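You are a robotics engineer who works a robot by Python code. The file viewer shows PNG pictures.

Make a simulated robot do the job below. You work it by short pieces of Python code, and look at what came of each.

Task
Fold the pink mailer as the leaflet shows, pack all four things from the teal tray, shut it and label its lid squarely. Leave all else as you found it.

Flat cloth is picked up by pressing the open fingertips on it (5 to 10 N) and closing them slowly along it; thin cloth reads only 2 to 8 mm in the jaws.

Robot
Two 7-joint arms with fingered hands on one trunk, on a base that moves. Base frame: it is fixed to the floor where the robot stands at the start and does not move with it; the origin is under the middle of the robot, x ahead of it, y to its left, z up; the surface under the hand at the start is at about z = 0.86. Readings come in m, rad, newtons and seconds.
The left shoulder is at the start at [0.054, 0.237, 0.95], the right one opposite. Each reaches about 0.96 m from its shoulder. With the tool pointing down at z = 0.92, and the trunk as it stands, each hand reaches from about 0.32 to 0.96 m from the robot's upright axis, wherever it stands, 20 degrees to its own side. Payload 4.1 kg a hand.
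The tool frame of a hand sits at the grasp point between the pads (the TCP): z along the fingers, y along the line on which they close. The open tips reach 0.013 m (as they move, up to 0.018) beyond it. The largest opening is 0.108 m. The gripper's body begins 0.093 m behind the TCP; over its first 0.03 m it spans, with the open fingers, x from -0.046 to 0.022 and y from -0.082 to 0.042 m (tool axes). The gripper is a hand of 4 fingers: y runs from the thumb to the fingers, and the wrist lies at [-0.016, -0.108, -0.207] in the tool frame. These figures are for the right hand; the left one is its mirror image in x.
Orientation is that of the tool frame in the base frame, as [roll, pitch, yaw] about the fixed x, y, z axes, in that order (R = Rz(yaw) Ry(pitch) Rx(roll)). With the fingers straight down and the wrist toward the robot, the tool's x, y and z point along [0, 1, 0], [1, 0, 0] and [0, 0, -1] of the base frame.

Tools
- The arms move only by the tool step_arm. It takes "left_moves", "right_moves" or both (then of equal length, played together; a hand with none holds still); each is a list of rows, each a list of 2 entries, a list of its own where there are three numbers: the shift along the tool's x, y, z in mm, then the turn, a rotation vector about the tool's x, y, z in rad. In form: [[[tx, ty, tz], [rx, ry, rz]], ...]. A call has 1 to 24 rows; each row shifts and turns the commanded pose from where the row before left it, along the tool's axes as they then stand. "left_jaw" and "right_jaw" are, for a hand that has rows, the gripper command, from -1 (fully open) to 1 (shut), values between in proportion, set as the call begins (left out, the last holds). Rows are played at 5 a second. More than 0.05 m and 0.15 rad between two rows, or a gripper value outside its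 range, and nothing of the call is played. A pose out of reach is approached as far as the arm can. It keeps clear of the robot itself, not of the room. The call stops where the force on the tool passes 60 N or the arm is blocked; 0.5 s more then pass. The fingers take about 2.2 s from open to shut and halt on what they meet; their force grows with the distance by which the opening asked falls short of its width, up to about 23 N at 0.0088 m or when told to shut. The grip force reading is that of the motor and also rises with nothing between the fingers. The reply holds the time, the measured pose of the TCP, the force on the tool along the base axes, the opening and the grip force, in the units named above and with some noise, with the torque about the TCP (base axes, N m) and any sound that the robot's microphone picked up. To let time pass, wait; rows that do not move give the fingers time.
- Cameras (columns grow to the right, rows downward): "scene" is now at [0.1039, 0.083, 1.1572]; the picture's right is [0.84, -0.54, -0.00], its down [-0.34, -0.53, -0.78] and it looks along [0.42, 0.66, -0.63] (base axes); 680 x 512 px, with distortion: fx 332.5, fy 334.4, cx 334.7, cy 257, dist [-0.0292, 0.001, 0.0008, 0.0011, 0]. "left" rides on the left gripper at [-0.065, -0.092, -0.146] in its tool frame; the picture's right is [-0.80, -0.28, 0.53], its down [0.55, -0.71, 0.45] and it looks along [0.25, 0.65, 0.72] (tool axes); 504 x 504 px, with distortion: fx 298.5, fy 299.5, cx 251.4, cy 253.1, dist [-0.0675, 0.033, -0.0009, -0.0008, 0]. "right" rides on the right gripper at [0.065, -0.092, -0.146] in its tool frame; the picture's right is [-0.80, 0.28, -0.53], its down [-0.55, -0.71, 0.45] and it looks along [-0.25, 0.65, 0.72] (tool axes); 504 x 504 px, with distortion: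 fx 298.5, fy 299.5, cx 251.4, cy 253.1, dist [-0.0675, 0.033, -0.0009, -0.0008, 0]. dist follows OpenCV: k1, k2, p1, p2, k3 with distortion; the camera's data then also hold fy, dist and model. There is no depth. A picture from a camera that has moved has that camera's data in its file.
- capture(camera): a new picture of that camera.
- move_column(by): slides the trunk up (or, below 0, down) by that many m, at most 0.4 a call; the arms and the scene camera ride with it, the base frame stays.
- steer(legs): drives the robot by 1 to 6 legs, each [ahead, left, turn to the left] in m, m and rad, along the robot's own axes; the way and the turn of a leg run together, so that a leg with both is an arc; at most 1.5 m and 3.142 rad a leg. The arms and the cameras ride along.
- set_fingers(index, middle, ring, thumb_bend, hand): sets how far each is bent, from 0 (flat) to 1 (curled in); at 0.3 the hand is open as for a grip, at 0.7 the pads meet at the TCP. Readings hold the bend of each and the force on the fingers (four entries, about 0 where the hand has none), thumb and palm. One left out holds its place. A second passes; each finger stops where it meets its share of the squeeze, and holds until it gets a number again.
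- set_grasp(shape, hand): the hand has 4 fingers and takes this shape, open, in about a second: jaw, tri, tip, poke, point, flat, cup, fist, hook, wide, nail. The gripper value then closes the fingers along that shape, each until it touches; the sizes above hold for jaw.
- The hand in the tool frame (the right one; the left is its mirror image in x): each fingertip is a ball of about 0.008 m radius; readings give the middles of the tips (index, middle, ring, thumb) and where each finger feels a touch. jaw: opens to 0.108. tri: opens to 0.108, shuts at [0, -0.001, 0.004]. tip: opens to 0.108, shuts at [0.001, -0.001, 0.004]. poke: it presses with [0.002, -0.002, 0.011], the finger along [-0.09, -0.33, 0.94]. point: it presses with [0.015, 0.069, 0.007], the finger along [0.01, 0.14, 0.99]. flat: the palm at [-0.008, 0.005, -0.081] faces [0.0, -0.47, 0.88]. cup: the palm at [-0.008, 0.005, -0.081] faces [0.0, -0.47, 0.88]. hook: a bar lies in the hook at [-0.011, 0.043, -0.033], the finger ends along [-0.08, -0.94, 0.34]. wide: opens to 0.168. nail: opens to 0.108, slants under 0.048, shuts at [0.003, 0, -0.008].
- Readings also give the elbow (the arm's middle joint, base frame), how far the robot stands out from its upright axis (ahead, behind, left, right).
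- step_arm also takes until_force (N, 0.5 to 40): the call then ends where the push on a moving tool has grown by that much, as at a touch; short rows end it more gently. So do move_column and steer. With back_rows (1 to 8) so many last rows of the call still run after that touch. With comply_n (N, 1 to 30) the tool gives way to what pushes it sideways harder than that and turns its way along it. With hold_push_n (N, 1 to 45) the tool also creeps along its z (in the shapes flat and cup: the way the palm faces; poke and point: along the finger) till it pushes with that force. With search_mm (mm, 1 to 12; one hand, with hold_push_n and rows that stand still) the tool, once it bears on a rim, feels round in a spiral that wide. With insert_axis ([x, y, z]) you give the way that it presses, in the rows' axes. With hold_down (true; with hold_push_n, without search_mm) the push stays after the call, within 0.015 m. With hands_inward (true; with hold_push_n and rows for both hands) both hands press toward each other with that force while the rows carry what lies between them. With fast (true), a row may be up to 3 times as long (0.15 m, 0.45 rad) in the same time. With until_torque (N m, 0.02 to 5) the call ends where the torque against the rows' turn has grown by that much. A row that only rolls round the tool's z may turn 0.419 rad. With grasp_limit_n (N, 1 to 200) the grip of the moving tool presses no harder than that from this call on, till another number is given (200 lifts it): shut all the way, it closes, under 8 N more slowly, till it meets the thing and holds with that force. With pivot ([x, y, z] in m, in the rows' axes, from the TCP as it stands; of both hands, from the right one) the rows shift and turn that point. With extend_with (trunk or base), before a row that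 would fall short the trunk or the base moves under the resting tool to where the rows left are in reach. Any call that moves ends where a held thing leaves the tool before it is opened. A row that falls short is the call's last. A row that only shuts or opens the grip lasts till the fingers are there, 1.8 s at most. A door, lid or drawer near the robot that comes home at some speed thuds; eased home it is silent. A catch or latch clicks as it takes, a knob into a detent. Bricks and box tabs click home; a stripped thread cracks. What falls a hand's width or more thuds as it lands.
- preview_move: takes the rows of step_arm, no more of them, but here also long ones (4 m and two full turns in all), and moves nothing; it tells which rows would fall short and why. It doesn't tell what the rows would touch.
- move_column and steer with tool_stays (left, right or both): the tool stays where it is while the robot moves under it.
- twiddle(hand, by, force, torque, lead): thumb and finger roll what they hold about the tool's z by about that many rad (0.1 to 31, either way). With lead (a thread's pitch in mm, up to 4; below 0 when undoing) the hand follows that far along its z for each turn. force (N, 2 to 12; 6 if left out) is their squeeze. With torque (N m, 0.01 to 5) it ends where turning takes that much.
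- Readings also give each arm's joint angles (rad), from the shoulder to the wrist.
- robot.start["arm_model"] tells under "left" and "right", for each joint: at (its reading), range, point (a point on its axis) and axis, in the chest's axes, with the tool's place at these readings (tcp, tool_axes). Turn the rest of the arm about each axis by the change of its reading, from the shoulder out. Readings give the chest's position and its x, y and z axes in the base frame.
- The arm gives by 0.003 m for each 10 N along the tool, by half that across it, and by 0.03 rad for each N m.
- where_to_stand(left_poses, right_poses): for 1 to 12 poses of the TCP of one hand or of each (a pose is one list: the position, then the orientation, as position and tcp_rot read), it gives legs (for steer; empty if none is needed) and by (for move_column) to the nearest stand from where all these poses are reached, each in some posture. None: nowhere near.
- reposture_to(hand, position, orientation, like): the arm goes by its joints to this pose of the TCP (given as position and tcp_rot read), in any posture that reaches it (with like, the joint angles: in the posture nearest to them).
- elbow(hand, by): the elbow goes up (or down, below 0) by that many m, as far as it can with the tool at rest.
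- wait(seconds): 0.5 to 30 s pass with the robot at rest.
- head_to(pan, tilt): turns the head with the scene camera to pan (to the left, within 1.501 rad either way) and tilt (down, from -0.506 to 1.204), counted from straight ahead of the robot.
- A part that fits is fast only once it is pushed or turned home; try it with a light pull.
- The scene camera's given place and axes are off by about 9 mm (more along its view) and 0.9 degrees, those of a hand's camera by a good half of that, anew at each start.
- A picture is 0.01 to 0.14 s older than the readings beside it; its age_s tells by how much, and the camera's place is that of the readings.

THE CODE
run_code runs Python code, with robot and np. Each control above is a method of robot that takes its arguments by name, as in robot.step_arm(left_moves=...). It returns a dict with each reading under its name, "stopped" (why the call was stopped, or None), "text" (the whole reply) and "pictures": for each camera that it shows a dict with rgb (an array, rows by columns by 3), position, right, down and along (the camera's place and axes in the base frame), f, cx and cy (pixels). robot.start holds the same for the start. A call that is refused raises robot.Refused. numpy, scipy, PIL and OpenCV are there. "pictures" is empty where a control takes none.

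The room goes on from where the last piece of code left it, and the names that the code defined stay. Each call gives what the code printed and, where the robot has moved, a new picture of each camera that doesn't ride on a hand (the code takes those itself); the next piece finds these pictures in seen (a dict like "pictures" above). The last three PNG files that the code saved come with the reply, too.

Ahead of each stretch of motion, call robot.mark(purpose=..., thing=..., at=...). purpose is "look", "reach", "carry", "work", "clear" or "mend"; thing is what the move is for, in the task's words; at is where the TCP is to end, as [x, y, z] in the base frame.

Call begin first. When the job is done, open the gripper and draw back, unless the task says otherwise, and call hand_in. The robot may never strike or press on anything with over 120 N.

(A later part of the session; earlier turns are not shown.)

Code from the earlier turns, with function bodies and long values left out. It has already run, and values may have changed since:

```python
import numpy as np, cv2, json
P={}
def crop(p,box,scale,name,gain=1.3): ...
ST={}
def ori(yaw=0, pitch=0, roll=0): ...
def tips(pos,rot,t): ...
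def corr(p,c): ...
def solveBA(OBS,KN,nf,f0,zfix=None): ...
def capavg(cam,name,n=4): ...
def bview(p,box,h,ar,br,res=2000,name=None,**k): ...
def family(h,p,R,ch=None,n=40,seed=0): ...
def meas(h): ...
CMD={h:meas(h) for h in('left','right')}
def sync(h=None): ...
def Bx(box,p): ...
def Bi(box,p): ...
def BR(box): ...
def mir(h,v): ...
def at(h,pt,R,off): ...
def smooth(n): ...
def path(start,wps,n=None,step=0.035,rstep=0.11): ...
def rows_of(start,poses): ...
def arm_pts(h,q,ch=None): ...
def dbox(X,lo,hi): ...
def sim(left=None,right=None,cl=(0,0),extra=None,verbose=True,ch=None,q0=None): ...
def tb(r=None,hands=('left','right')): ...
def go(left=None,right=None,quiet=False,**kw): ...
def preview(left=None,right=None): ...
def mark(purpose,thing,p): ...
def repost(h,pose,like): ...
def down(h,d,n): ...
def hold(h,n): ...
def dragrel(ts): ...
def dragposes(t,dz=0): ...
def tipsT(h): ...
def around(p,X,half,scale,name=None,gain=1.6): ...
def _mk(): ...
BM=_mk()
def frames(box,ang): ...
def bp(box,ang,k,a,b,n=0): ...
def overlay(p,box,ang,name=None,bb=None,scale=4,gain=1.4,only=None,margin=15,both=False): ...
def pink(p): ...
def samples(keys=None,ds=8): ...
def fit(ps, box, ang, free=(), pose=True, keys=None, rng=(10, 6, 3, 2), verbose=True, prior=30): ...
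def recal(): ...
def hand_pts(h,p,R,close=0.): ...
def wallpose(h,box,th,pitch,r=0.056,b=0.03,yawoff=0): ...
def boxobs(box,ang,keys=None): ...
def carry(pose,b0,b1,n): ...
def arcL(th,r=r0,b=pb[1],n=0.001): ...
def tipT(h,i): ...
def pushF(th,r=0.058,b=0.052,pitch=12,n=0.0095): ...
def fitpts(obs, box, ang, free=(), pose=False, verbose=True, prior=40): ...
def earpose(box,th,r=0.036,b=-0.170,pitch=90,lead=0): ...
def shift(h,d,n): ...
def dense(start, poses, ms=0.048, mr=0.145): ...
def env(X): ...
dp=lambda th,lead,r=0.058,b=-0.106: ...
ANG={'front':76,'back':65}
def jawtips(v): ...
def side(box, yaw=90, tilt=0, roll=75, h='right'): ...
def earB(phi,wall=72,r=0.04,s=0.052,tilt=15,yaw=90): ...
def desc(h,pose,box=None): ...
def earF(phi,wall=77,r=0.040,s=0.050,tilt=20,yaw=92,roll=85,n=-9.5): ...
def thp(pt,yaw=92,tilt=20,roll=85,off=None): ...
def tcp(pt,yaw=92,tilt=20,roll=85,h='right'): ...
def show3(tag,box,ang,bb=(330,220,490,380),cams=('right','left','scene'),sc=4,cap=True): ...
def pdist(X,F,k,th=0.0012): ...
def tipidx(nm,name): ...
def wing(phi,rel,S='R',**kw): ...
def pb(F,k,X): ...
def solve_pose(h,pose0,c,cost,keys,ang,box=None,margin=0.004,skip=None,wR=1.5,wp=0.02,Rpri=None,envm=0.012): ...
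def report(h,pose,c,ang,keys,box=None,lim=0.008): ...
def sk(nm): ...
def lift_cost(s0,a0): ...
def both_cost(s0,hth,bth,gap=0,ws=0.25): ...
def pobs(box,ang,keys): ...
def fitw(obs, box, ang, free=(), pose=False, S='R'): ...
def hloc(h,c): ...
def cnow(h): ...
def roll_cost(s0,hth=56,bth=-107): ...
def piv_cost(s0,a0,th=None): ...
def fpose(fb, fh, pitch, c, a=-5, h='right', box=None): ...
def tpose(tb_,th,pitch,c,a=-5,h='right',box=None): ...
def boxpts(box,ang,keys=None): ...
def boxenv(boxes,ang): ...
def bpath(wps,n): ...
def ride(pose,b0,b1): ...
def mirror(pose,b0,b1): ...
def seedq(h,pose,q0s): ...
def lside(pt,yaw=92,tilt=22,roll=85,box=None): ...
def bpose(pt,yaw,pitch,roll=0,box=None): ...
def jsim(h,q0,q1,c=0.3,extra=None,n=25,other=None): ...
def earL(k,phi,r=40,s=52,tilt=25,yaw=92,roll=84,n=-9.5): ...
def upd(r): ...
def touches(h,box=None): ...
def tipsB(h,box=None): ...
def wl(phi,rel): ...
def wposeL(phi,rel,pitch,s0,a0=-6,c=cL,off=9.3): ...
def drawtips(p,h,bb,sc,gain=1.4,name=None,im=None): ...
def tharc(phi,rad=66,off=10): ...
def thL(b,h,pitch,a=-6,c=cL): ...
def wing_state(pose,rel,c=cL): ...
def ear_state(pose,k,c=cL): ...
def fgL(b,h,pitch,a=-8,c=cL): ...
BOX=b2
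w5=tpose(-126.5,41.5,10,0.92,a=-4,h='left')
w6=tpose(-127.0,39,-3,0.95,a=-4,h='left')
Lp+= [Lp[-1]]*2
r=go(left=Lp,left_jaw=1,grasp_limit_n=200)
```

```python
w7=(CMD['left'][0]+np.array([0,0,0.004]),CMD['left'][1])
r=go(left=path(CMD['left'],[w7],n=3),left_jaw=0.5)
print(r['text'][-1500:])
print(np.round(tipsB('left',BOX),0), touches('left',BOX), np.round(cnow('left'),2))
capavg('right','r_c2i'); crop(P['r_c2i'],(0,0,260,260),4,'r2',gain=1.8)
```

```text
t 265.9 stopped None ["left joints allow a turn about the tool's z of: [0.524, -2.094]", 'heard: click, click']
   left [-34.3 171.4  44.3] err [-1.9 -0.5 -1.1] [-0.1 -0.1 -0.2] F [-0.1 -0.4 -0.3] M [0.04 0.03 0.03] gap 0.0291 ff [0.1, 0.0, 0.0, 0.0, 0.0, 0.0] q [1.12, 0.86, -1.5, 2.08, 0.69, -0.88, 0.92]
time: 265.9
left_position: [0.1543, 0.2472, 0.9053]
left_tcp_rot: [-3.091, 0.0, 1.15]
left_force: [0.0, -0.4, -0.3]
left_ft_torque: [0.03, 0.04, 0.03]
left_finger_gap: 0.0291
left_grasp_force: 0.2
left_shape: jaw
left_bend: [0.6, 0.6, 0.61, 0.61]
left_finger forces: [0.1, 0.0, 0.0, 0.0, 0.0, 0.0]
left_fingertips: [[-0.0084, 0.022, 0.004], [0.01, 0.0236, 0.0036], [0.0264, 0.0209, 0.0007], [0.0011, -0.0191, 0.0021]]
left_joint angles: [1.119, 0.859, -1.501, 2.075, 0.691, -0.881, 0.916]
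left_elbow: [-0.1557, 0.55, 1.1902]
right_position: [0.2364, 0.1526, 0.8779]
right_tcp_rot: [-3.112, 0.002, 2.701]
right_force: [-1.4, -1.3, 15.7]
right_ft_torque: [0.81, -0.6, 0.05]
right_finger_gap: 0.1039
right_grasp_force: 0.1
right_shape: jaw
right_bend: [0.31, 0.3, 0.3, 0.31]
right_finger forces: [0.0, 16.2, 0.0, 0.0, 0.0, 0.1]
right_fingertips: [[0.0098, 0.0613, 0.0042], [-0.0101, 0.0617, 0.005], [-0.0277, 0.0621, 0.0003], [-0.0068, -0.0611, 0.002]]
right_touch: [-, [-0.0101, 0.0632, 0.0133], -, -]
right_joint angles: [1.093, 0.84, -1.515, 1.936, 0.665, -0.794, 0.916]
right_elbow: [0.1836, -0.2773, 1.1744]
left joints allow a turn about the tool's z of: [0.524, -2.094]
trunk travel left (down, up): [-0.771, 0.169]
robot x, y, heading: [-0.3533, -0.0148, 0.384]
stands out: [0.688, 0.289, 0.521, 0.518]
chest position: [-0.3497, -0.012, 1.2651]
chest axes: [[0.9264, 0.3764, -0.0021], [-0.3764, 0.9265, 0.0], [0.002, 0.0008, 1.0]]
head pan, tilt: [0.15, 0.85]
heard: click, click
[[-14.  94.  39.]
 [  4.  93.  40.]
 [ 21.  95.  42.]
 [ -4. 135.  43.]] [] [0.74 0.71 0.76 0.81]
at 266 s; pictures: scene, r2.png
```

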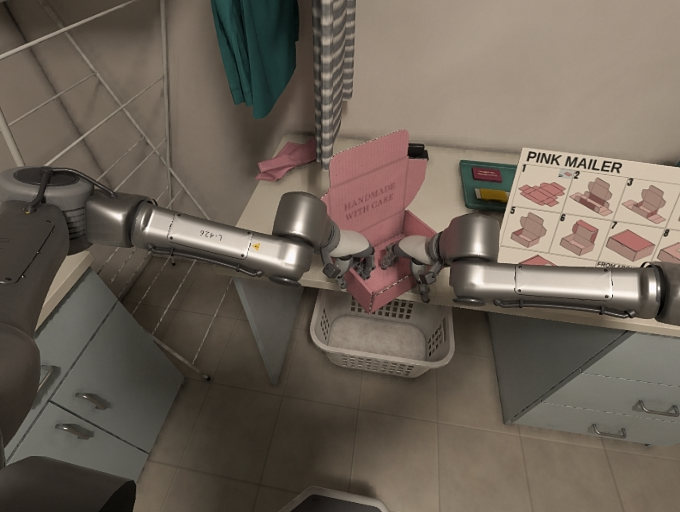

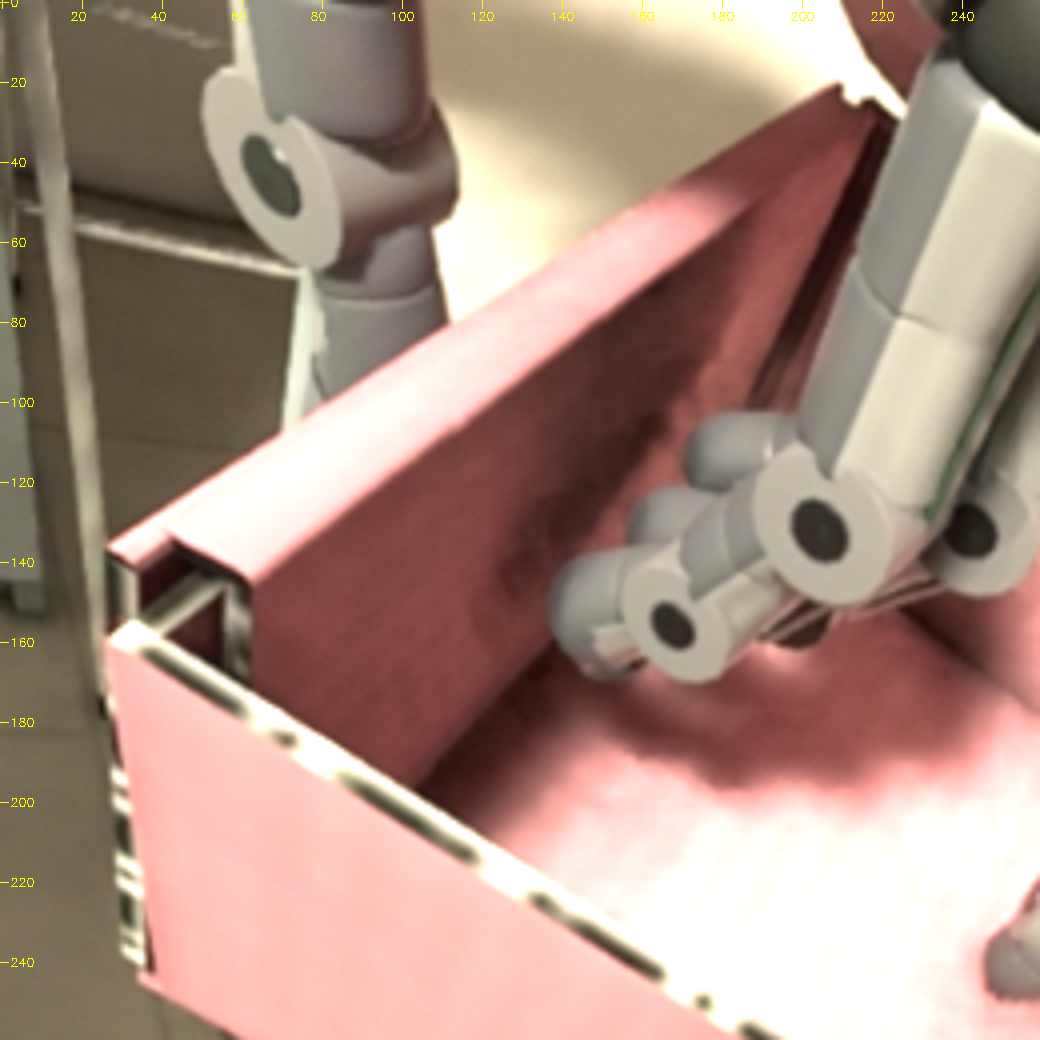

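```python
ANG.update(outL=90,topL=90,inL=90,ebL=90,efL=90)
for c in ('left','right','scene'): capavg(c,c[0]+'_c2j')
b1,a1=fit([P['r_c2j'],P['s_c2j']],BOX,ANG,free=('front','back','lid','tuck','dustL','dustR'),pose=True)
print(b1,a1)
overlay(P['s_c2j'],b1,a1,'s',scale=3,bb=(280,110,480,330),both=True)
```

```text
fit box [0.0493, 0.0917, 44.3804] {'front': np.float64(85.0), 'back': np.float64(82.9), 'lid': np.float64(3.2), 'tuck': np.float64(-1.8), 'dustL': np.float64(-15.1), 'dustR': np.float64(-3.4)} n [131, 172] med 0.53 {'front': 68, 'back': 2, 'lid': 5, 'tuck': 34, 'dustL': 4, 'dustR': 15}
[np.float64(0.04934569347828011), np.float64(0.09174801175632608), np.float64(44.380366632847)] {'front': np.float64(84.98852780255648), 'back': np.float64(82.89168035709281), 'ebR': 90, 'efR': 90, 'outR': 90, 'topR': 90, 'inR': 90, 'ebL': 90, 'efL': 90, 'outL': 90, 'topL': 90, 'inL': 90, 'lid': np.float64(3.2169390821251436), 'tuck': np.float64(-1.801629291874883), 'dustL': np.float64(-15.104786862254342), 'dustR': np.float64(-3.4482184328450853)}
at 266 s; pictures: s.png
```

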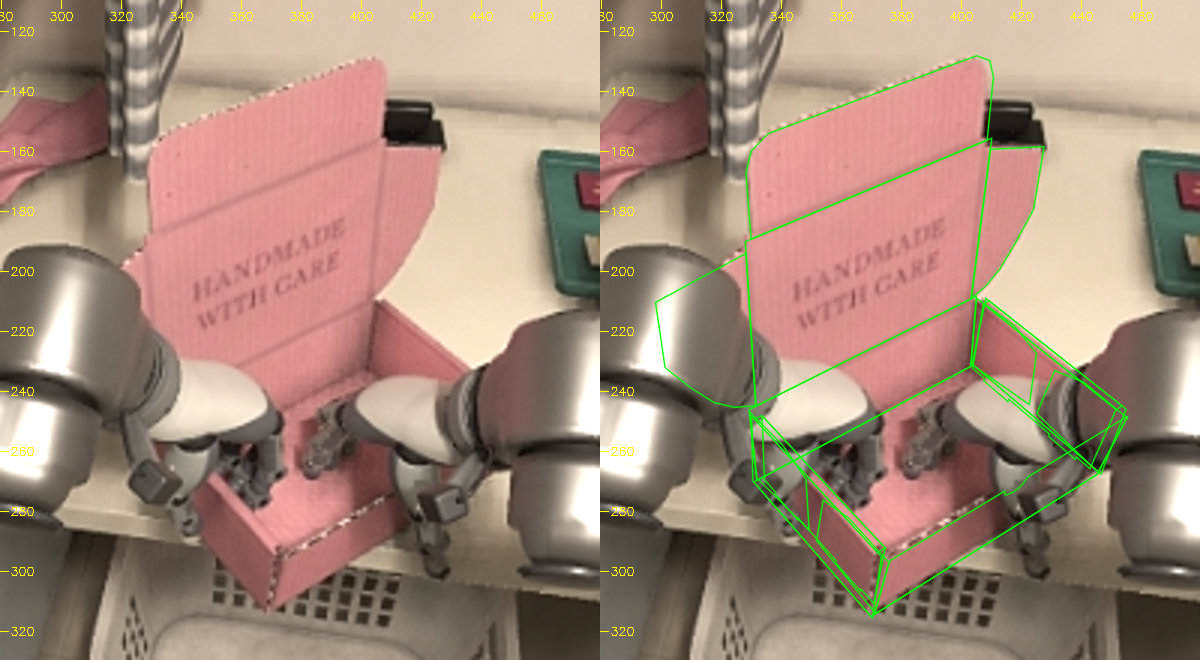

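```python
BOX=[0.0498,0.0915,44.2]; ANG.update(front=85,back=84,lid=1)
KB=['lid','tuck','dustL','dustR','back','outL','topL','inL','outR','topR','inR','front']
def flap_pose(h,S,beta,r0,s0,head,pitch,back_gap=0.001,c=0.0,off=9.5,box=None,ang=None,roll=0,wR=4):
    box=box or BOX; A=dict(ang or ANG); A['dust'+S]=beta; sg=1 if S=='L' else -1
    tgt=bp(box,A,'dust'+S,148.5+r0,sg*(107.5+s0),-off)
    R=BR(box)@ori(head,pitch,roll); p0=at(h,tgt,R,np.array([-0.007*(1-c),-0.061+0.052*c,0.002]))
    def cost(X,nm,F,p,R):
        o=list((X[tipidx(nm,'thumb')]-tgt)*1000*2)
        if back_gap is not None:
            m=np.isin(nm,['index','middle','ring']); d=pb(F,'lid',X[m])[:,2].min()/1000-0.0085-0.0015
            o.append((d-back_gap)*1000)
        return o
    def skip(nm):
        th=np.where(nm=='thumb')[0]; f=np.where(np.isin(nm,['index','middle','ring']))[0]
        return [('dust'+S,th[-3:],-0.002),('lid',f,0.0),('tuck',f,0.0)]
    return solve_pose(h,p0,c,cost,KB,A,box=box,margin=0.005,skip=skip,wR=wR),A
FL=[]
for beta,r0,s0,head,pitch,g in ((-6,70,46,-115,25,0.012),(0,70,46,-110,25,0.002),(25,70,46,-100,25,0.002),(50,72,46,-92,25,0.002),(75,74,46,-85,25,0.002),(100,76,46,-82,25,0.002),(125,78,46,-85,25,0.002),(150,80,46,-92,25,0.002)):
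    w,A=flap_pose('left','L',beta,r0,s0,head,pitch,g); FL.append(w)
    print(beta,report('left',w,0,A,KB,lim=0.007))
sim(left=path(FL[0],FL[1:],n=20),cl=(0,0));
```

```text
-6 p [ 52.9 153.4 178.6] z [-0.54 -0.26 -0.8 ] y [-0.81 -0.1   0.57] th [103. 152. 143.] ix [ -1. 155. 209.] | dustL/thumb -0
0 p [ 52.7 137.4 181.7] z [-0.53 -0.28 -0.8 ] y [-0.71 -0.37  0.6 ] th [ 98. 154. 143.] ix [  3. 121. 215.] | tuck/palm 5, dustL/thumb -0
25 p [ 48.6 119.2 187.4] z [-0.33 -0.58 -0.74] y [-0.39 -0.64  0.67] th [ 78. 153. 145.] ix [ 16.  83. 225.] | dustL/thumb -1
50 p [ 49.3  97.7 187.5] z [-0.15 -0.59 -0.8 ] y [-0.06 -0.8   0.6 ] th [ 60. 144. 149.] ix [ 36.  48. 222.] | tuck/ring-10 4, dustL/thumb -1
75 p [ 47.4  78.3 187.3] z [ 0.03 -0.55 -0.84] y [ 0.12 -0.83  0.55] th [ 47. 129. 152.] ix [ 46.  25. 218.] | lid/ring 2, tuck/palm 5, tuck/ring 2, dustL/thumb -1
100 p [ 44.8  55.5 184.7] z [ 0.06 -0.46 -0.88] y [ 0.16 -0.87  0.47] th [ 42. 109. 154.] ix [ 46.  -1. 210.] | lid/ring 2, tuck/ring 4, dustL/thumb -1
125 p [ 46.6  33.9 183.5] z [ 0.04 -0.42 -0.91] y [ 0.12 -0.9   0.42] th [ 46.  89. 156.] ix [ 45. -24. 205.] | lid/ring 2, tuck/palm 5, tuck/ring-2 4, dustL/thumb -1
150 p [ 52.6  17.4 183.8] z [ 0.08 -0.41 -0.91] y [ 0.03 -0.91  0.42] th [ 58.  72. 157.] ix [ 46. -40. 205.] | lid/ring 2, tuck/palm 5, tuck/ring-2 5, dustL/thumb -1
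  n 20 joint margin {'left': (np.float64(0.03), 0)} {'left': [0.77, 0.63, -0.8, 1.99, 0.52, -0.96, 0.52]}
   l:teal 14@0 wrist
at 266 s; pictures: none, as the robot has not moved
```

```python
def flap_pose2(h,S,beta,r0,s0,R,fin='middle',c=0.0,off=9.5,box=None,ang=None,wR=6,free=('index','middle','ring'),margin=0.006):
    box=box or BOX; A=dict(ang or ANG); A['dust'+S]=beta; sg=1 if S=='L' else -1
    tgt=bp(box,A,'dust'+S,148.5+r0,sg*(107.5+s0),-off)
    L,rad,nm=hloc(h,c); p0=(tgt-R@L[tipidx(nm,fin)],R)
    def cost(X,nm,F,p,R): return list((X[tipidx(nm,fin)]-tgt)*1000*2)
    def skip(nm):
        o=[('dust'+S,np.where(nm==f)[0][-3:],-0.0015) for f in free]
        return o+[('dust'+S,np.where(nm==f)[0][:-3],0.002) for f in ('index','middle','ring')]
    return solve_pose(h,p0,c,cost,KB,A,box=box,margin=margin,skip=skip,wR=wR),A
FL=[]
for beta,r0,s0,yaw,tilt,roll in ((-8,55,48,-80,22,80),(5,55,47,-78,22,80),(30,57,46,-68,22,80),(55,62,46,-58,24,80),(80,68,46,-50,26,80),(105,74,46,-45,28,80),(130,78,46,-42,28,80),(152,80,46,-40,28,80)):
    w,A=flap_pose2('left','L',beta,r0,s0,side(BOX,yaw,tilt,roll,'left')); FL.append(w)
    print(beta,report('left',w,0,A,KB,lim=0.007))
sim(left=path(FL[0],FL[1:],n=20),cl=(0,0));
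```

```text
-8 p [159.8 151.8 100.3] z [-0.28 -0.89 -0.36] y [-0.93  0.16  0.33] th [218. 138.  86.] ix [100. 162. 111.] | dustL/index -1, dustL/middle 0, dustL/ring-2 3
5 p [150.1 162.7 104.6] z [-0.1  -0.93 -0.35] y [-0.96 -0.    0.27] th [210. 159.  94.] ix [ 89. 162. 112.] | dustL/index -1, dustL/middle -0, dustL/ring-2 2
30 p [125.1 180.6 113.1] z [ 0.27 -0.89 -0.36] y [-0.91 -0.36  0.19] th [184. 199. 107.] ix [ 68. 158. 115.] | dustL/index 0, dustL/middle -0, dustL/ring-2 1
55 p [ 99.5 183.3 122. ] z [ 0.48 -0.77 -0.41] y [-0.8  -0.58  0.16] th [152. 216. 118.] ix [ 49. 147. 122.] | dustL/index 2, dustL/middle -0, dustL/ring 0
80 p [ 82.  172.7 129.4] z [ 0.58 -0.69 -0.44] y [-0.71 -0.69  0.16] th [129. 212. 125.] ix [ 38. 130. 129.] | dustL/index 4, dustL/middle -0, dustL/ring -1
105 p [ 74.2 155.8 134.5] z [ 0.64 -0.63 -0.44] y [-0.63 -0.76  0.18] th [117. 199. 129.] ix [ 34. 109. 135.] | dustL/index 5, dustL/middle -0, dustL/ring -2
130 p [ 77.7 137.5 137.7] z [ 0.7  -0.61 -0.38] y [-0.59 -0.79  0.17] th [118. 184. 133.] ix [ 41.  88. 138.] | dustL/index 6, dustL/middle -0, dustL/ring -2
152 p [ 88.3 124.8 140.6] z [ 0.73 -0.58 -0.36] y [-0.57 -0.81  0.14] th [127. 172. 138.] ix [ 53.  74. 139.] | dustL/index 5, dustL/middle -0, dustL/ring -2
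  n 20 joint margin {'left': (np.float64(0.29), 15)} {'left': [0.33, 0.7, -0.79, 2.13, -0.18, -0.64, -0.32]}
at 266 s; pictures: none, as the robot has not moved
```

```python
FL=[];FA=[]
for beta,r0,s0,head,pitch in ((-14,55,48,-108,55),(0,55,47,-104,55),(30,57,46,-95,55),(55,62,46,-82,55),(80,68,46,-70,55),(105,74,46,-60,55),(130,78,46,-52,57),(152,80,46,-46,60)):
    w,A=flap_pose2('left','L',beta,r0,s0,BR(BOX)@ori(head,pitch),fin='index',c=0.95,free=('index','middle','thumb')); FL.append(w); FA.append(A)
    print(beta,report('left',w,0.95,A,KB,lim=0.007))
sim(left=path(FL[0],FL[1:],n=20),cl=(0.95,0));
```

```text
-14 p [118.7 157.5 119.9] z [-0.36 -0.75 -0.56] y [-0.11 -0.56  0.82] th [119. 162. 109.] ix [108. 152. 128.] | dustL/index -0
0 p [107.2 161.1 121.4] z [-0.26 -0.79 -0.56] y [-0.1  -0.55  0.83] th [108. 165. 110.] ix [ 97. 155. 129.] | dustL/index -0
30 p [ 82.3 160.7 126.2] z [-0.07 -0.82 -0.57] y [-0.05 -0.57  0.82] th [ 83. 165. 115.] ix [ 72. 152. 133.] | dustL/index -0
55 p [ 63.1 152.2 132.7] z [ 0.11 -0.81 -0.57] y [ 0.08 -0.57  0.82] th [ 63. 156. 122.] ix [ 56. 142. 139.] | dustL/index -0
80 p [ 49.9 136.7 139.7] z [ 0.28 -0.77 -0.57] y [ 0.2  -0.54  0.82] th [ 49. 141. 129.] ix [ 45. 125. 146.] | dustL/index -0
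105 p [ 45.1 117.4 146. ] z [ 0.41 -0.71 -0.57] y [ 0.29 -0.5   0.82] th [ 43. 121. 135.] ix [ 42. 105. 152.] | dustL/index -0, dustL/middle 5
130 p [ 48.   98.1 149.1] z [ 0.59 -0.6  -0.54] y [ 0.37 -0.39  0.84] th [ 46. 101. 138.] ix [ 48.  85. 156.] | dustL/index -0, dustL/middle 1, dustL/ring 6
152 p [ 55.3  83.4 149.8] z [ 0.8  -0.36 -0.48] y [ 0.42 -0.23  0.88] th [ 53.  85. 138.] ix [ 59.  71. 157.] | dustL/index -0, dustL/middle 1, dustL/ring 6
  n 20 joint margin {'left': (np.float64(-0.03), 15)} {'left': [0.05, -0.27, -0.39, 1.67, -1.74, -0.69, 1.33]}
   l:body -99@14 elbow | hands 4@19 cam/cam
at 266 s; pictures: none, as the robot has not moved
```

```python
FL=[];FA=[]
for beta,r0,s0,head,pitch in ((-14,55,48,-108,42),(0,55,47,-104,42),(30,57,46,-95,40),(55,62,46,-84,36),(80,68,47,-72,32),(105,74,48,-60,28),(130,78,48,-48,26),(152,80,48,-38,26)):
    w,A=flap_pose2('left','L',beta,r0,s0,BR(BOX)@ori(head,pitch),fin='index',c=0.95,free=('index','middle','thumb')); FL.append(w); FA.append(A)
    print(beta,report('left',w,0.95,A,KB,lim=0.007))
sim(left=path(FL[0],FL[1:],n=20),cl=(0.95,0));
# press on the strip
print(ST['left_fingertips'])
```

```text
-14 p [119.1 159.  122. ] z [-0.33 -0.6  -0.73] y [-0.15 -0.73  0.67] th [120. 165. 112.] ix [108. 152. 128.] | dustL/index -0
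0 p [107.4 162.4 123. ] z [-0.27 -0.65 -0.71] y [-0.11 -0.72  0.69] th [108. 169. 113.] ix [ 97. 155. 129.] | dustL/index -0
30 p [ 82.2 161.7 127.7] z [-0.12 -0.67 -0.73] y [-0.02 -0.73  0.68] th [ 82. 168. 118.] ix [ 73. 152. 133.] | dustL/index -0
55 p [ 63.2 153.2 134.8] z [ 0.02 -0.65 -0.76] y [ 0.12 -0.76  0.64] th [ 62. 160. 125.] ix [ 56. 142. 139.] | dustL/index -0
80 p [ 48.7 138.1 142.4] z [ 0.15 -0.6  -0.79] y [ 0.27 -0.74  0.61] th [ 46. 145. 133.] ix [ 44. 125. 146.] | dustL/index -0
105 p [ 42.2 118.2 149.2] z [ 0.27 -0.52 -0.81] y [ 0.42 -0.69  0.59] th [ 38. 125. 140.] ix [ 40. 104. 153.] | dustL/index -0, dustL/middle-3 4
130 p [ 43.8  98.  153.2] z [ 0.43 -0.38 -0.82] y [ 0.63 -0.53  0.57] th [ 38. 103. 144.] ix [ 46.  84. 156.] | dustL/index -0, dustL/middle-3 3, dustL/ring-3 6
152 p [ 51.2  82.  154.2] z [ 0.56 -0.19 -0.81] y [ 0.75 -0.3   0.59] th [ 44.  85. 145.] ix [ 58.  70. 157.] | dustL/index -0, dustL/middle 2, dustL/ring-3 6
  n 20 joint margin {'left': (np.float64(0.26), 8)} {'left': [0.42, -0.04, -0.69, 1.8, -0.92, -1.54, 0.97]}
   hands 15@19 cam/cam
[[-0.0084, 0.022, 0.004], [0.01, 0.0236, 0.0036], [0.0264, 0.0209, 0.0007], [0.0011, -0.0191, 0.0021]]
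at 266 s; pictures: none, as the robot has not moved
```

```python
sync('left')
wp=[bpose((-4,113.5,85),-90,0),bpose((-2,120,101),-90,0),bpose((0,133,100),-90,0)]
Lp=path(CMD['left'],wp,n=6)
pr=bpose((0,133.5,76),-90,0)
mark('work','top of the left side wall of the pink mailer',bpose((0,133.5,91),-90,0)[0])
sim(left=Lp,cl=(0.75,0),extra=pobs(BOX,ANG,KB))
r=go(left=Lp,quiet=True)
if not r['stopped']:
    r=go(left=path(CMD['left'],[pr],n=8),until_force=17)
    tb(None,('right',))
    print(np.round(tipsB('left',BOX),0), touches('left',BOX))
    capavg('right','r_c2k'); crop(P['r_c2k'],(0,0,260,260),4,'r2',gain=1.8)
```

```text
n 6 joint margin {'left': (np.float64(0.31), 5)} {'left': [1.14, 0.97, -1.44, 2.2, 0.73, -0.9, 0.93]}
   l:table 40@0 middle | l:outL 9@2 thumb | l:topL 8@2 index | l:inL 7@0 index
t 269.8 stopped stopped in row 8 (left hand): the force on the tool changed by as much as was asked; the commanded pose now lies on the row's line, as far along as the tool got ["left joints allow a turn about the tool's z of: [0.524, -2.094]", "stopped in row 8 (left hand): the force on the tool changed by as much as was asked; the commanded pose now lies on the row's line, as far along as the tool got"]
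   left [-41.3 186.3  89.3] err [ 2.  -0.9 13.3] [-0.5 -0.5  0.1] F [0.7 1.  5.2] M [-0.1  -0.03  0.02] gap 0.026 ff [5.0, 0.0, 0.0, 0.1, 0.1, 0.0] q [1.13, 0.96, -1.45, 2.19, 0.68, -0.89, 0.95]
   right [ 6.6 55.  16.6] err [0.1 2.4 5.4] [ 1.1 -1.3  0.2] F [-1.9 -0.6  3.4] M [ 0.17 -0.22 -0.01] gap 0.1039 ff [0.1, 3.6, 0.0, 0.0, 0.1, 0.0] q [1.09, 0.84, -1.51, 1.94, 0.65, -0.8, 0.92]
[[ -8. 110.  86.]
 [ 11. 110.  86.]
 [ 28. 109.  89.]
 [  2. 154.  86.]] [[-8.3, 109.7, 77.5], None, None, None]
at 270 s; pictures: scene, r2.png
```

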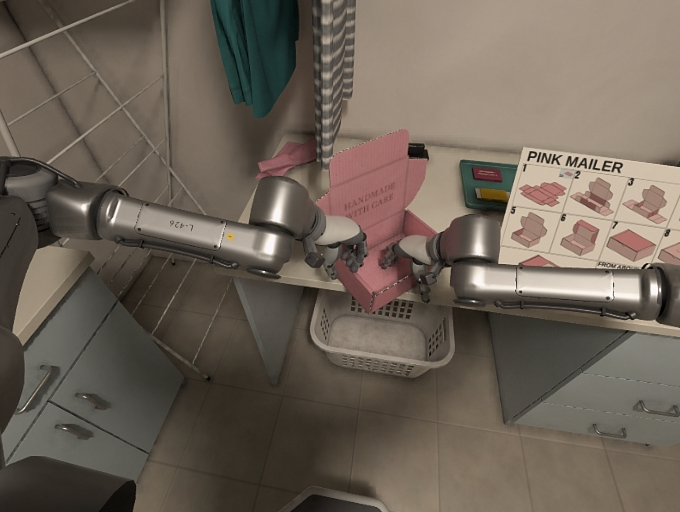

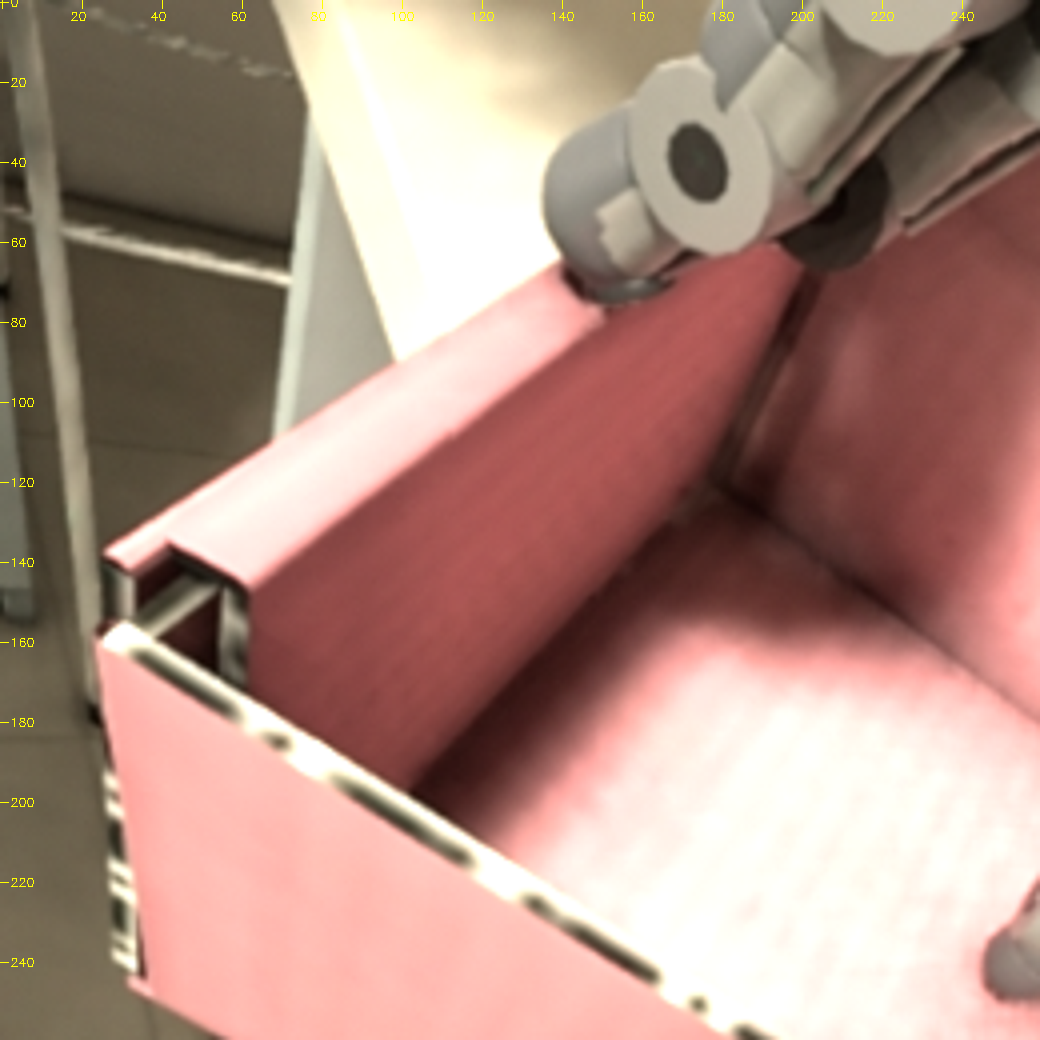

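```python
sync()
wp=[bpose((2,150,104),-91,6),bpose((30,190,112),-96,22),bpose((75,205,116),-102,36),bpose((116,196,119),-107,42),FL[0]]
FLs=FL[1:7]
w,A=flap_pose2('left','L',143,79,48,BR(BOX)@ori(-46,28),fin='index',c=0.95,free=('index','middle','thumb')); FLs.append(w)
print(report('left',w,0.95,A,KB,lim=0.007))
Lp1=path(CMD['left'],wp,n=11)
sim(left=Lp1,cl=(0.95,0),extra=pobs(BOX,ANG,KB))
Lp=path(CMD['left'],wp+FLs,n=24)
sim(left=Lp,cl=(0.95,0))
rw=rows_of(CMD['left'],Lp); print(max(np.linalg.norm(a[0]) for a in rw),max(np.linalg.norm(a[1]) for a in rw))
preview(left=Lp)
```

```text
p [ 47.8  88.2 153.4] z [ 0.53 -0.29 -0.8 ] y [ 0.68 -0.41  0.6 ] th [ 42.  92. 144.] ix [ 53.  75. 156.] | dustL/index -0, dustL/middle 2, dustL/ring-3 6
  n 11 joint margin {'left': (np.float64(0.23), 2)} {'left': [0.78, 1.15, -1.28, 1.7, 0.26, 0.48, 1.01]}
   l:lid 39@10 index | l:dustL 5@6 ring | l:outL 15@0 middle | l:topL 15@0 middle | l:inL 20@0 middle
  n 24 joint margin {'left': (np.float64(0.23), 2)} {'left': [0.45, 0.16, -0.81, 1.94, -0.74, -1.53, 1.02]}
   hands 24@23 cam/cam
33.86256254331619 0.12291843230370293
every row is in reach
left fingertips at the last pose, as now bent (base frame): [[0.221, 0.288, 1.021], [0.209, 0.303, 1.022], [0.198, 0.316, 1.026], [0.186, 0.276, 0.996]]
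at 270 s; pictures: scene
```

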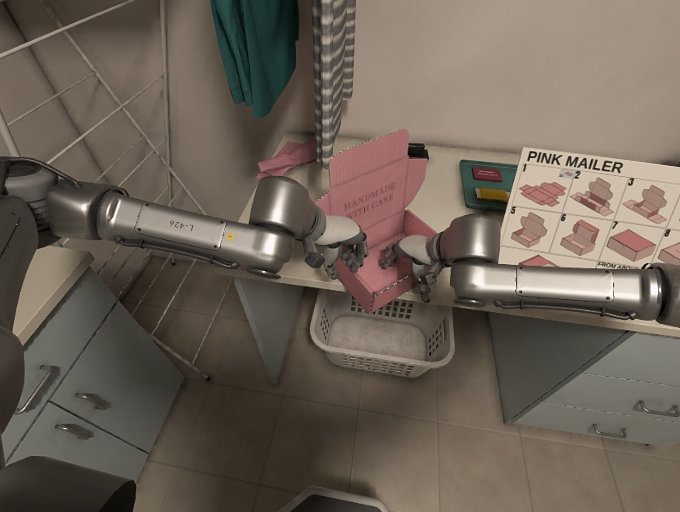

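```python
wp=[bpose((2,152,104),-91,6),bpose((28,198,112),-96,22),bpose((75,214,116),-102,36),bpose((118,200,119),-107,42),FL[0]]
Lp1=path(CMD['left'],wp,n=12)
mark('reach','left dust flap of the pink mailer',FL[0][0])
r=go(left=Lp1,right=down('right',0.0052,3),left_jaw=0.9)
A=dict(ANG); show3('c2l',BOX,A,bb=(260,110,480,330),sc=3,cams=('left','scene'))
print(np.round(tipsB('left',BOX),0))
```

```text
t 272.7 stopped None ["left joints allow a turn about the tool's z of: [6.283, -3.142]", "right joints allow a turn about the tool's z of: [2.269, -0.524]"]
   left [ 23.4 288.3 117.8] err [-1.  -0.2 -4.2] [ 0.4  0.4 -0.1] F [-0.9  0.5 -0.9] M [-0.01 -0.01  0.  ] gap 0.0045 ff [0.0, 0.1, 0.1, 0.0, 0.0, 0.1] q [0.8, 1.16, -1.32, 1.71, 0.29, 0.48, 0.98]
   right [ 6.7 54.2 15.4] err [ 0.1 -0.8  4. ] [ 0.4 -0.9  0.2] F [-2.4 -3.1 11.2] M [ 0.38 -0.56 -0.01] gap 0.1039 ff [0.0, 11.4, 0.0, 0.0, 0.0, 0.0] q [1.07, 0.84, -1.5, 1.94, 0.63, -0.79, 0.92]
[[107. 152. 123.]
 [124. 146. 120.]
 [141. 142. 121.]
 [119. 165. 108.]]
at 273 s; pictures: scene, l.png, s.png
```

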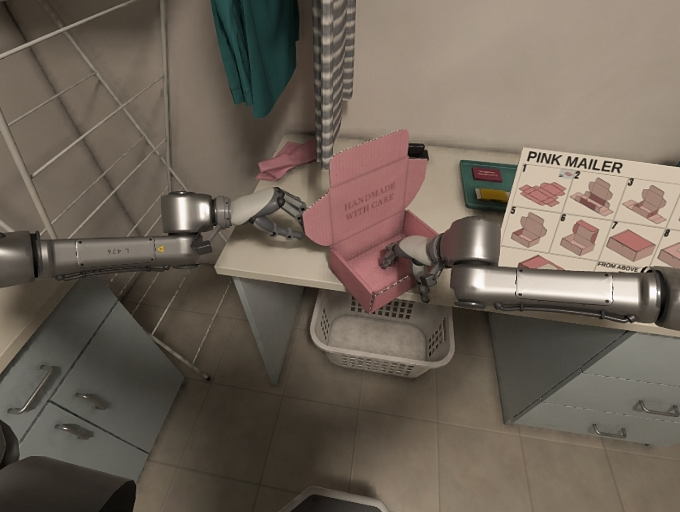

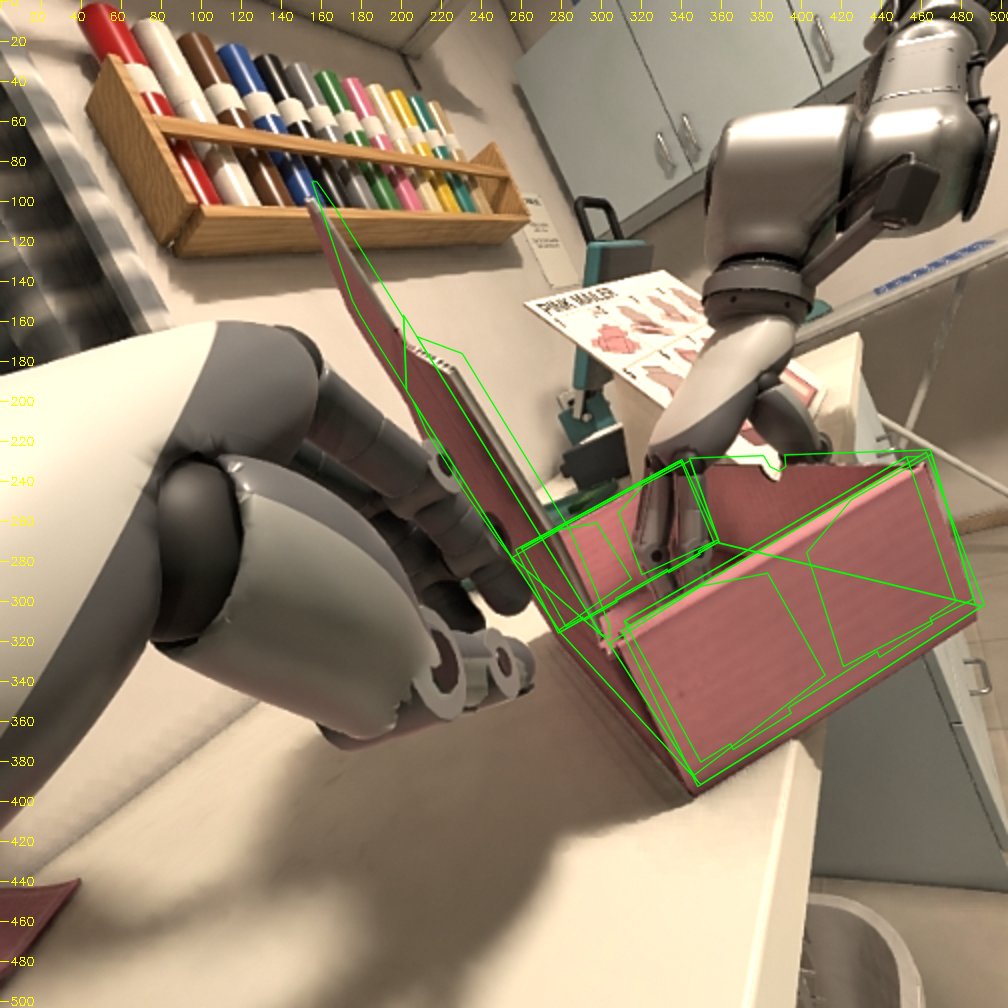

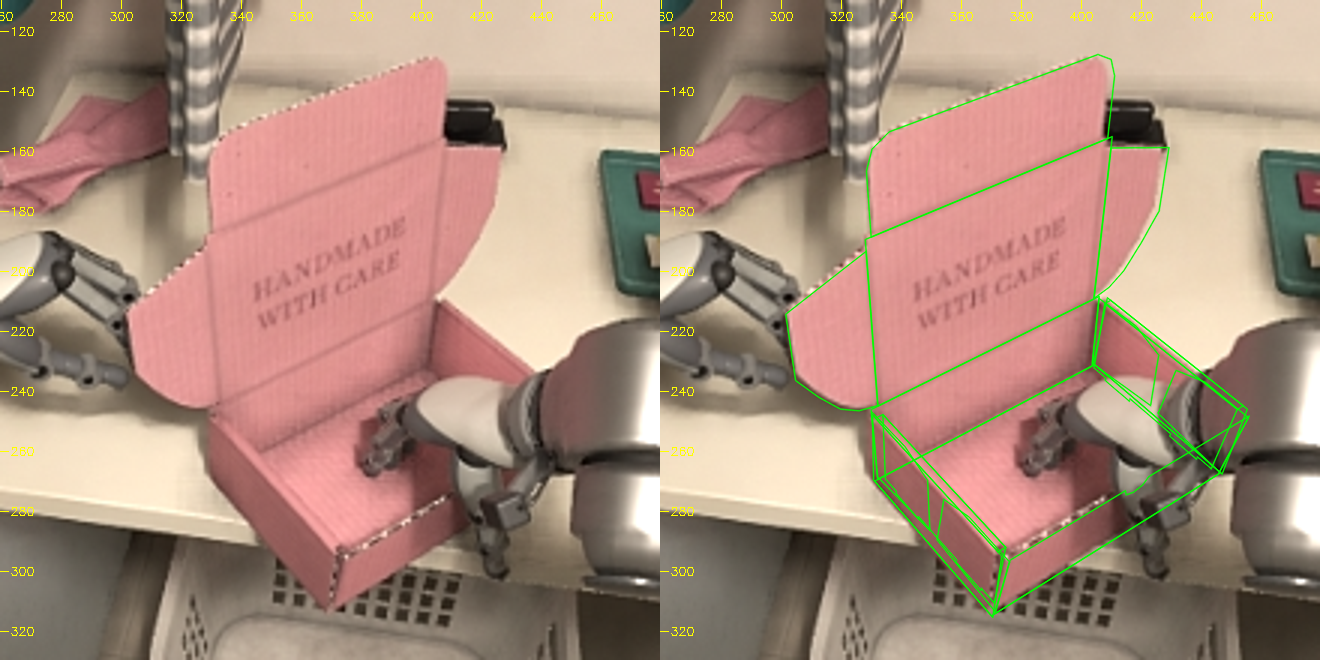

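```python
up=lambda w,d:(w[0]+np.array([0,0,d]),w[1])
mark('work','left dust flap of the pink mailer',FLs[-1][0])
Lp=path(CMD['left'],[up(w,0.003) for w in FL[1:5]],n=9)
r=go(left=Lp,right=down('right',0.0015,2))
A=dict(ANG,dustL=80); show3('c2m',BOX,A,bb=(260,110,480,330),sc=3,cams=('left','right','scene'))
print(np.round(tipsB('left',BOX),0),touches('left',BOX))
```

```text
t 275.0 stopped None ["left joints allow a turn about the tool's z of: [4.538, -1.396]", "right joints allow a turn about the tool's z of: [2.269, -0.524]"]
   left [-12.7 227.3 142.1] err [-1.2  2.8 -3.3] [0.6 0.4 0.1] F [-1.7  4.  -1.5] M [-0.02  0.01  0.  ] gap 0.004 ff [4.3, 0.0, 0.0, 0.0, 0.1, 0.0] q [0.31, 0.73, -0.74, 2.24, -0.08, -0.8, 0.9]
   right [ 7.4 53.9 14.6] err [ 0.8 -1.1  4.7] [ 0.5 -0.9  0.1] F [-2.4 -1.9 12. ] M [ 0.4  -0.69 -0.06] gap 0.1038 ff [0.0, 12.7, 0.0, 0.1, 0.0, 0.0] q [1.07, 0.84, -1.5, 1.93, 0.62, -0.78, 0.92]
[[ 45. 129. 145.]
 [ 63. 133. 145.]
 [ 78. 141. 147.]
 [ 47. 148. 131.]] [[41.8, 121.6, 147.6], None, None, None]
at 275 s; pictures: scene, l.png, r.png, s.png
```

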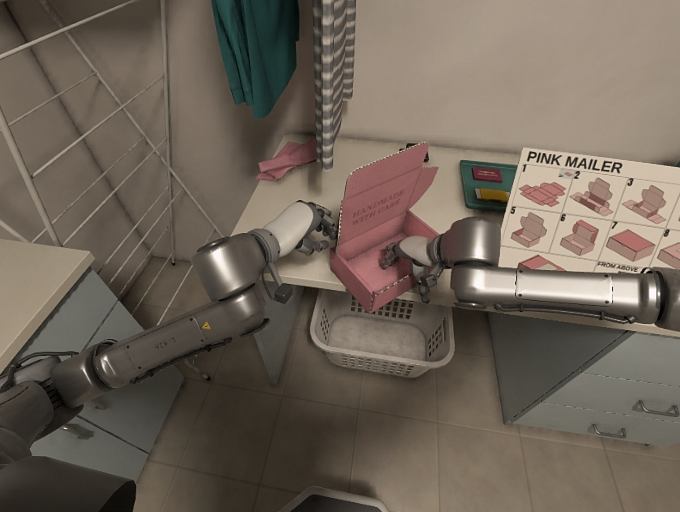

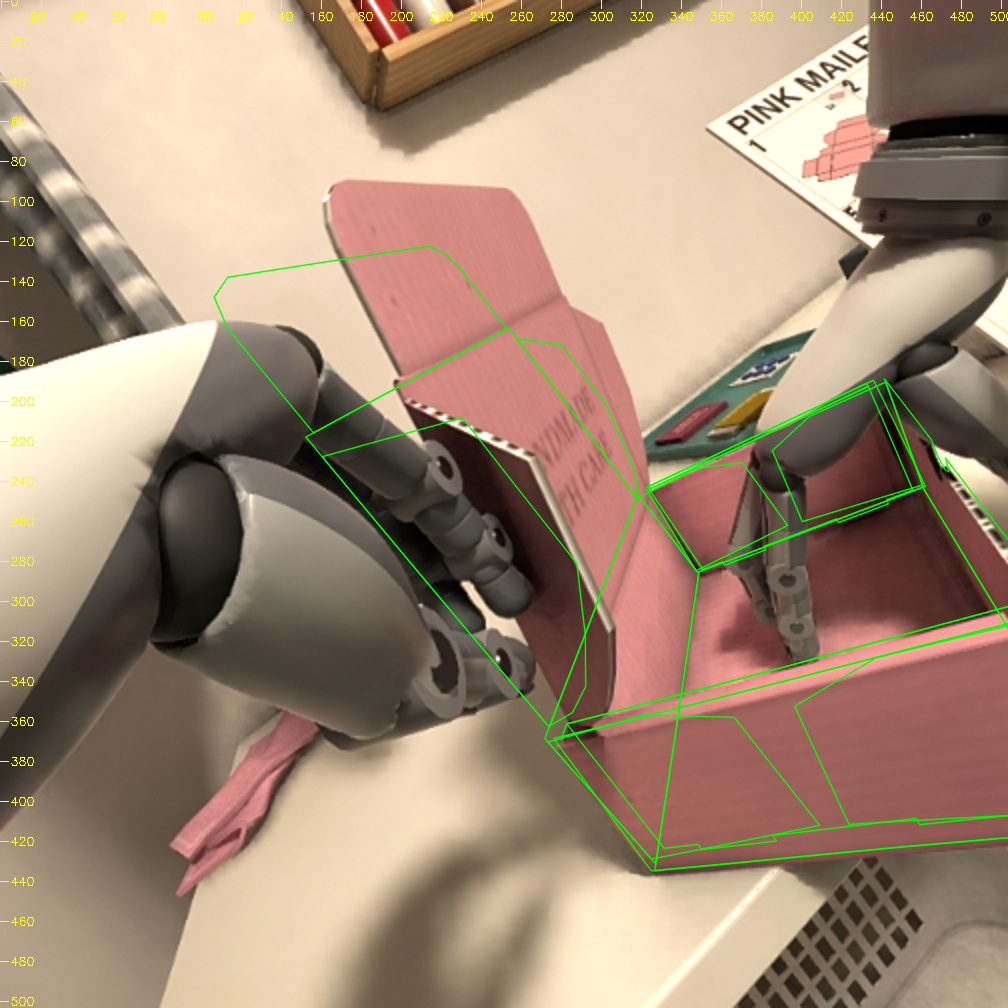

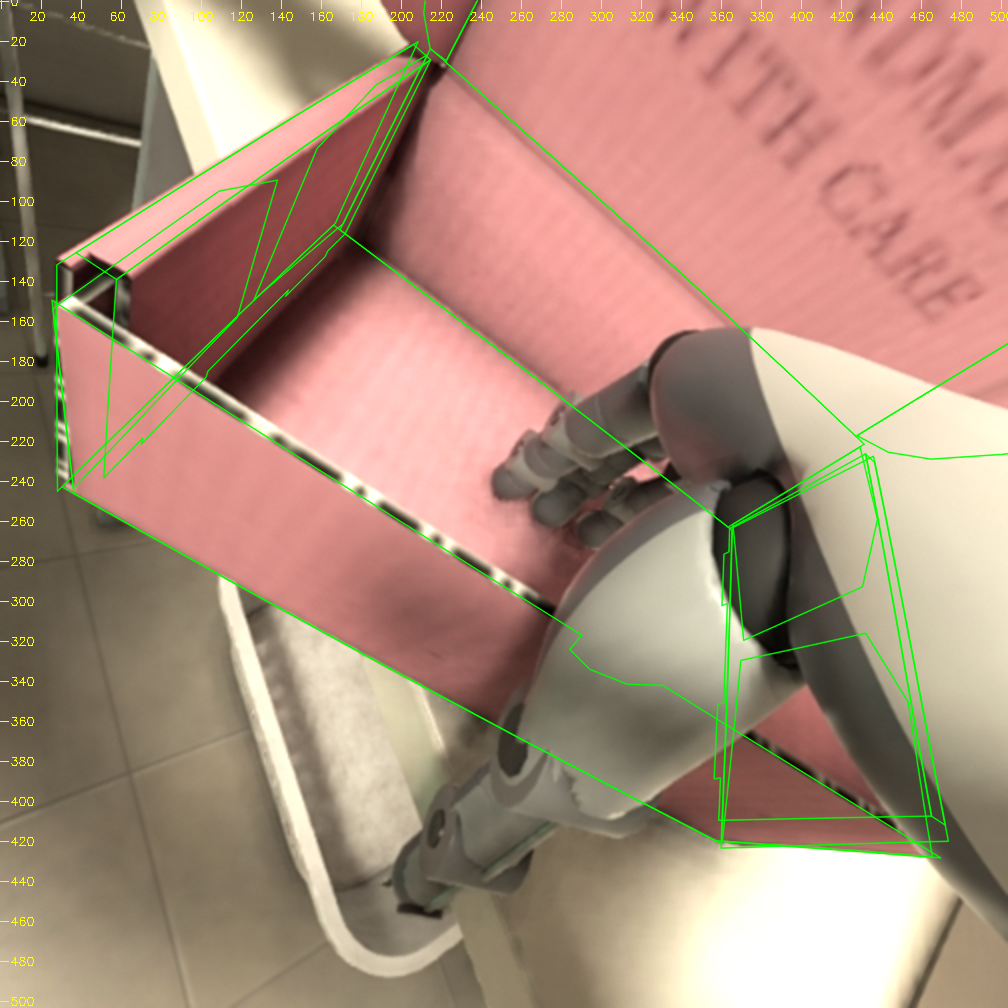

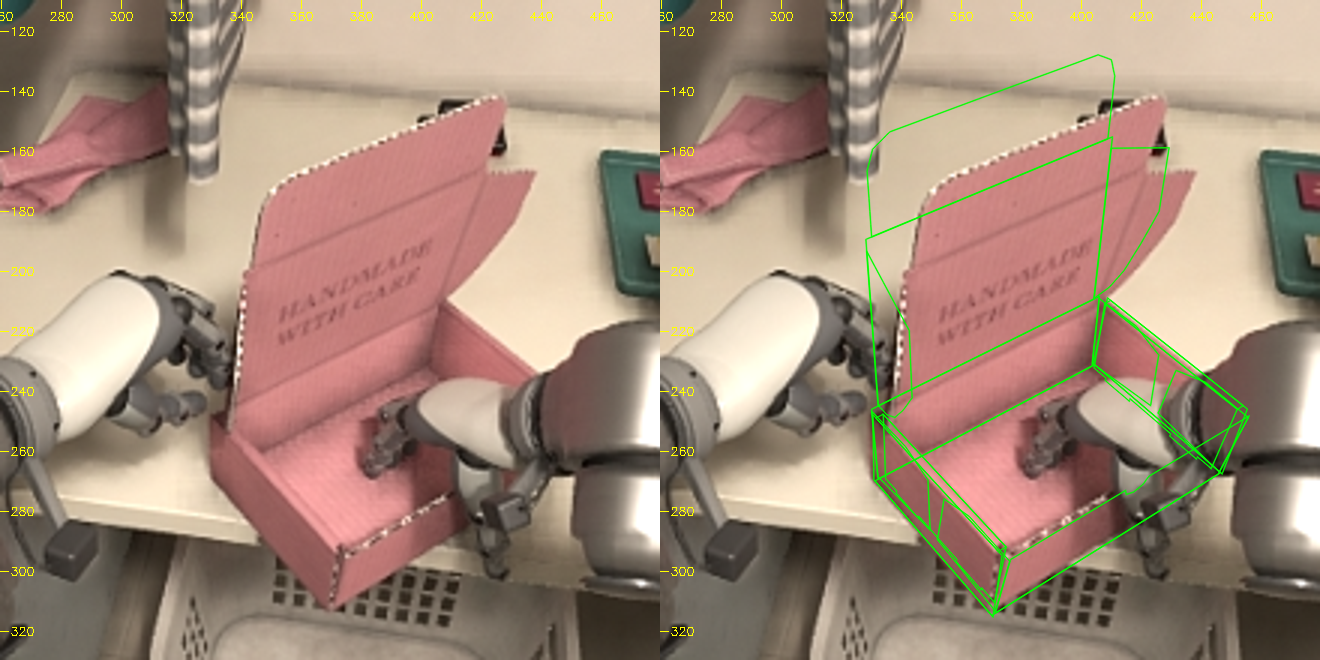

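```python
obs=[('s_c2m','tuck',(360,85),(352.5,172.5)),('s_c2m','tuck',(360,-85),(425,141.5)),('s_c2m','lid',(293,107.5),(341.5,200)),('s_c2m','lid',(293,-107.5),(422,165)),('s_c2m','dustR',(263,-171),(438,166.5)),
     ('l_c2m','lid',(293,107.5),(197,189-5)),('l_c2m','dustL',(263,171),(266,228-5)),('l_c2m','dustL',(207,171),(305,315-5)),('l_c2m','tuck',(360,85),(175,89-5)),('l_c2m','back',(148.5,107.5),(294,366-5))]
b1,a1=fitw(obs,BOX,dict(ANG,dustL=60,lid=15),free=('back','lid','dustL','tuck','dustR'),pose=True)
overlay(P['s_c2m'],b1,a1,'s',scale=3,bb=(260,110,480,330),both=True); overlay(P['l_c2m'],b1,a1,'l',scale=2,bb=(0,0,504,504))
print(pb(frames(b1,a1),'dustL',tipsT('left')))
```

```text
fitw [0.0413, 0.0731, 47.0128] {'front': 85.0, 'back': 76.6, 'ebR': 90.0, 'efR': 90.0, 'outR': 90.0, 'topR': 90.0, 'inR': 90.0, 'ebL': 90.0, 'efL': 90.0, 'outL': 90.0, 'topL': 90.0, 'inL': 90.0, 'lid': 19.9, 'dustL': 49.5, 'tuck': 7.8, 'dustR': 5.1} res [6.8, -1.2, 1.6, -0.7, 1.0, 1.2, -0.1, -2.7, 1.2, -1.4, -0.4, 3.7, -2.8, -1.8, 5.8, 4.5, -2.3, -0.7, -2.6, -3.3]
[[222.61978944 134.02911209 -10.78743057]
 [220.16944818 122.38954664 -25.30315804]
 [220.79124438 114.42970442 -40.56829091]
 [208.5755864  144.73545969 -26.47897232]]
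at 275 s; pictures: s.png, l.png
```

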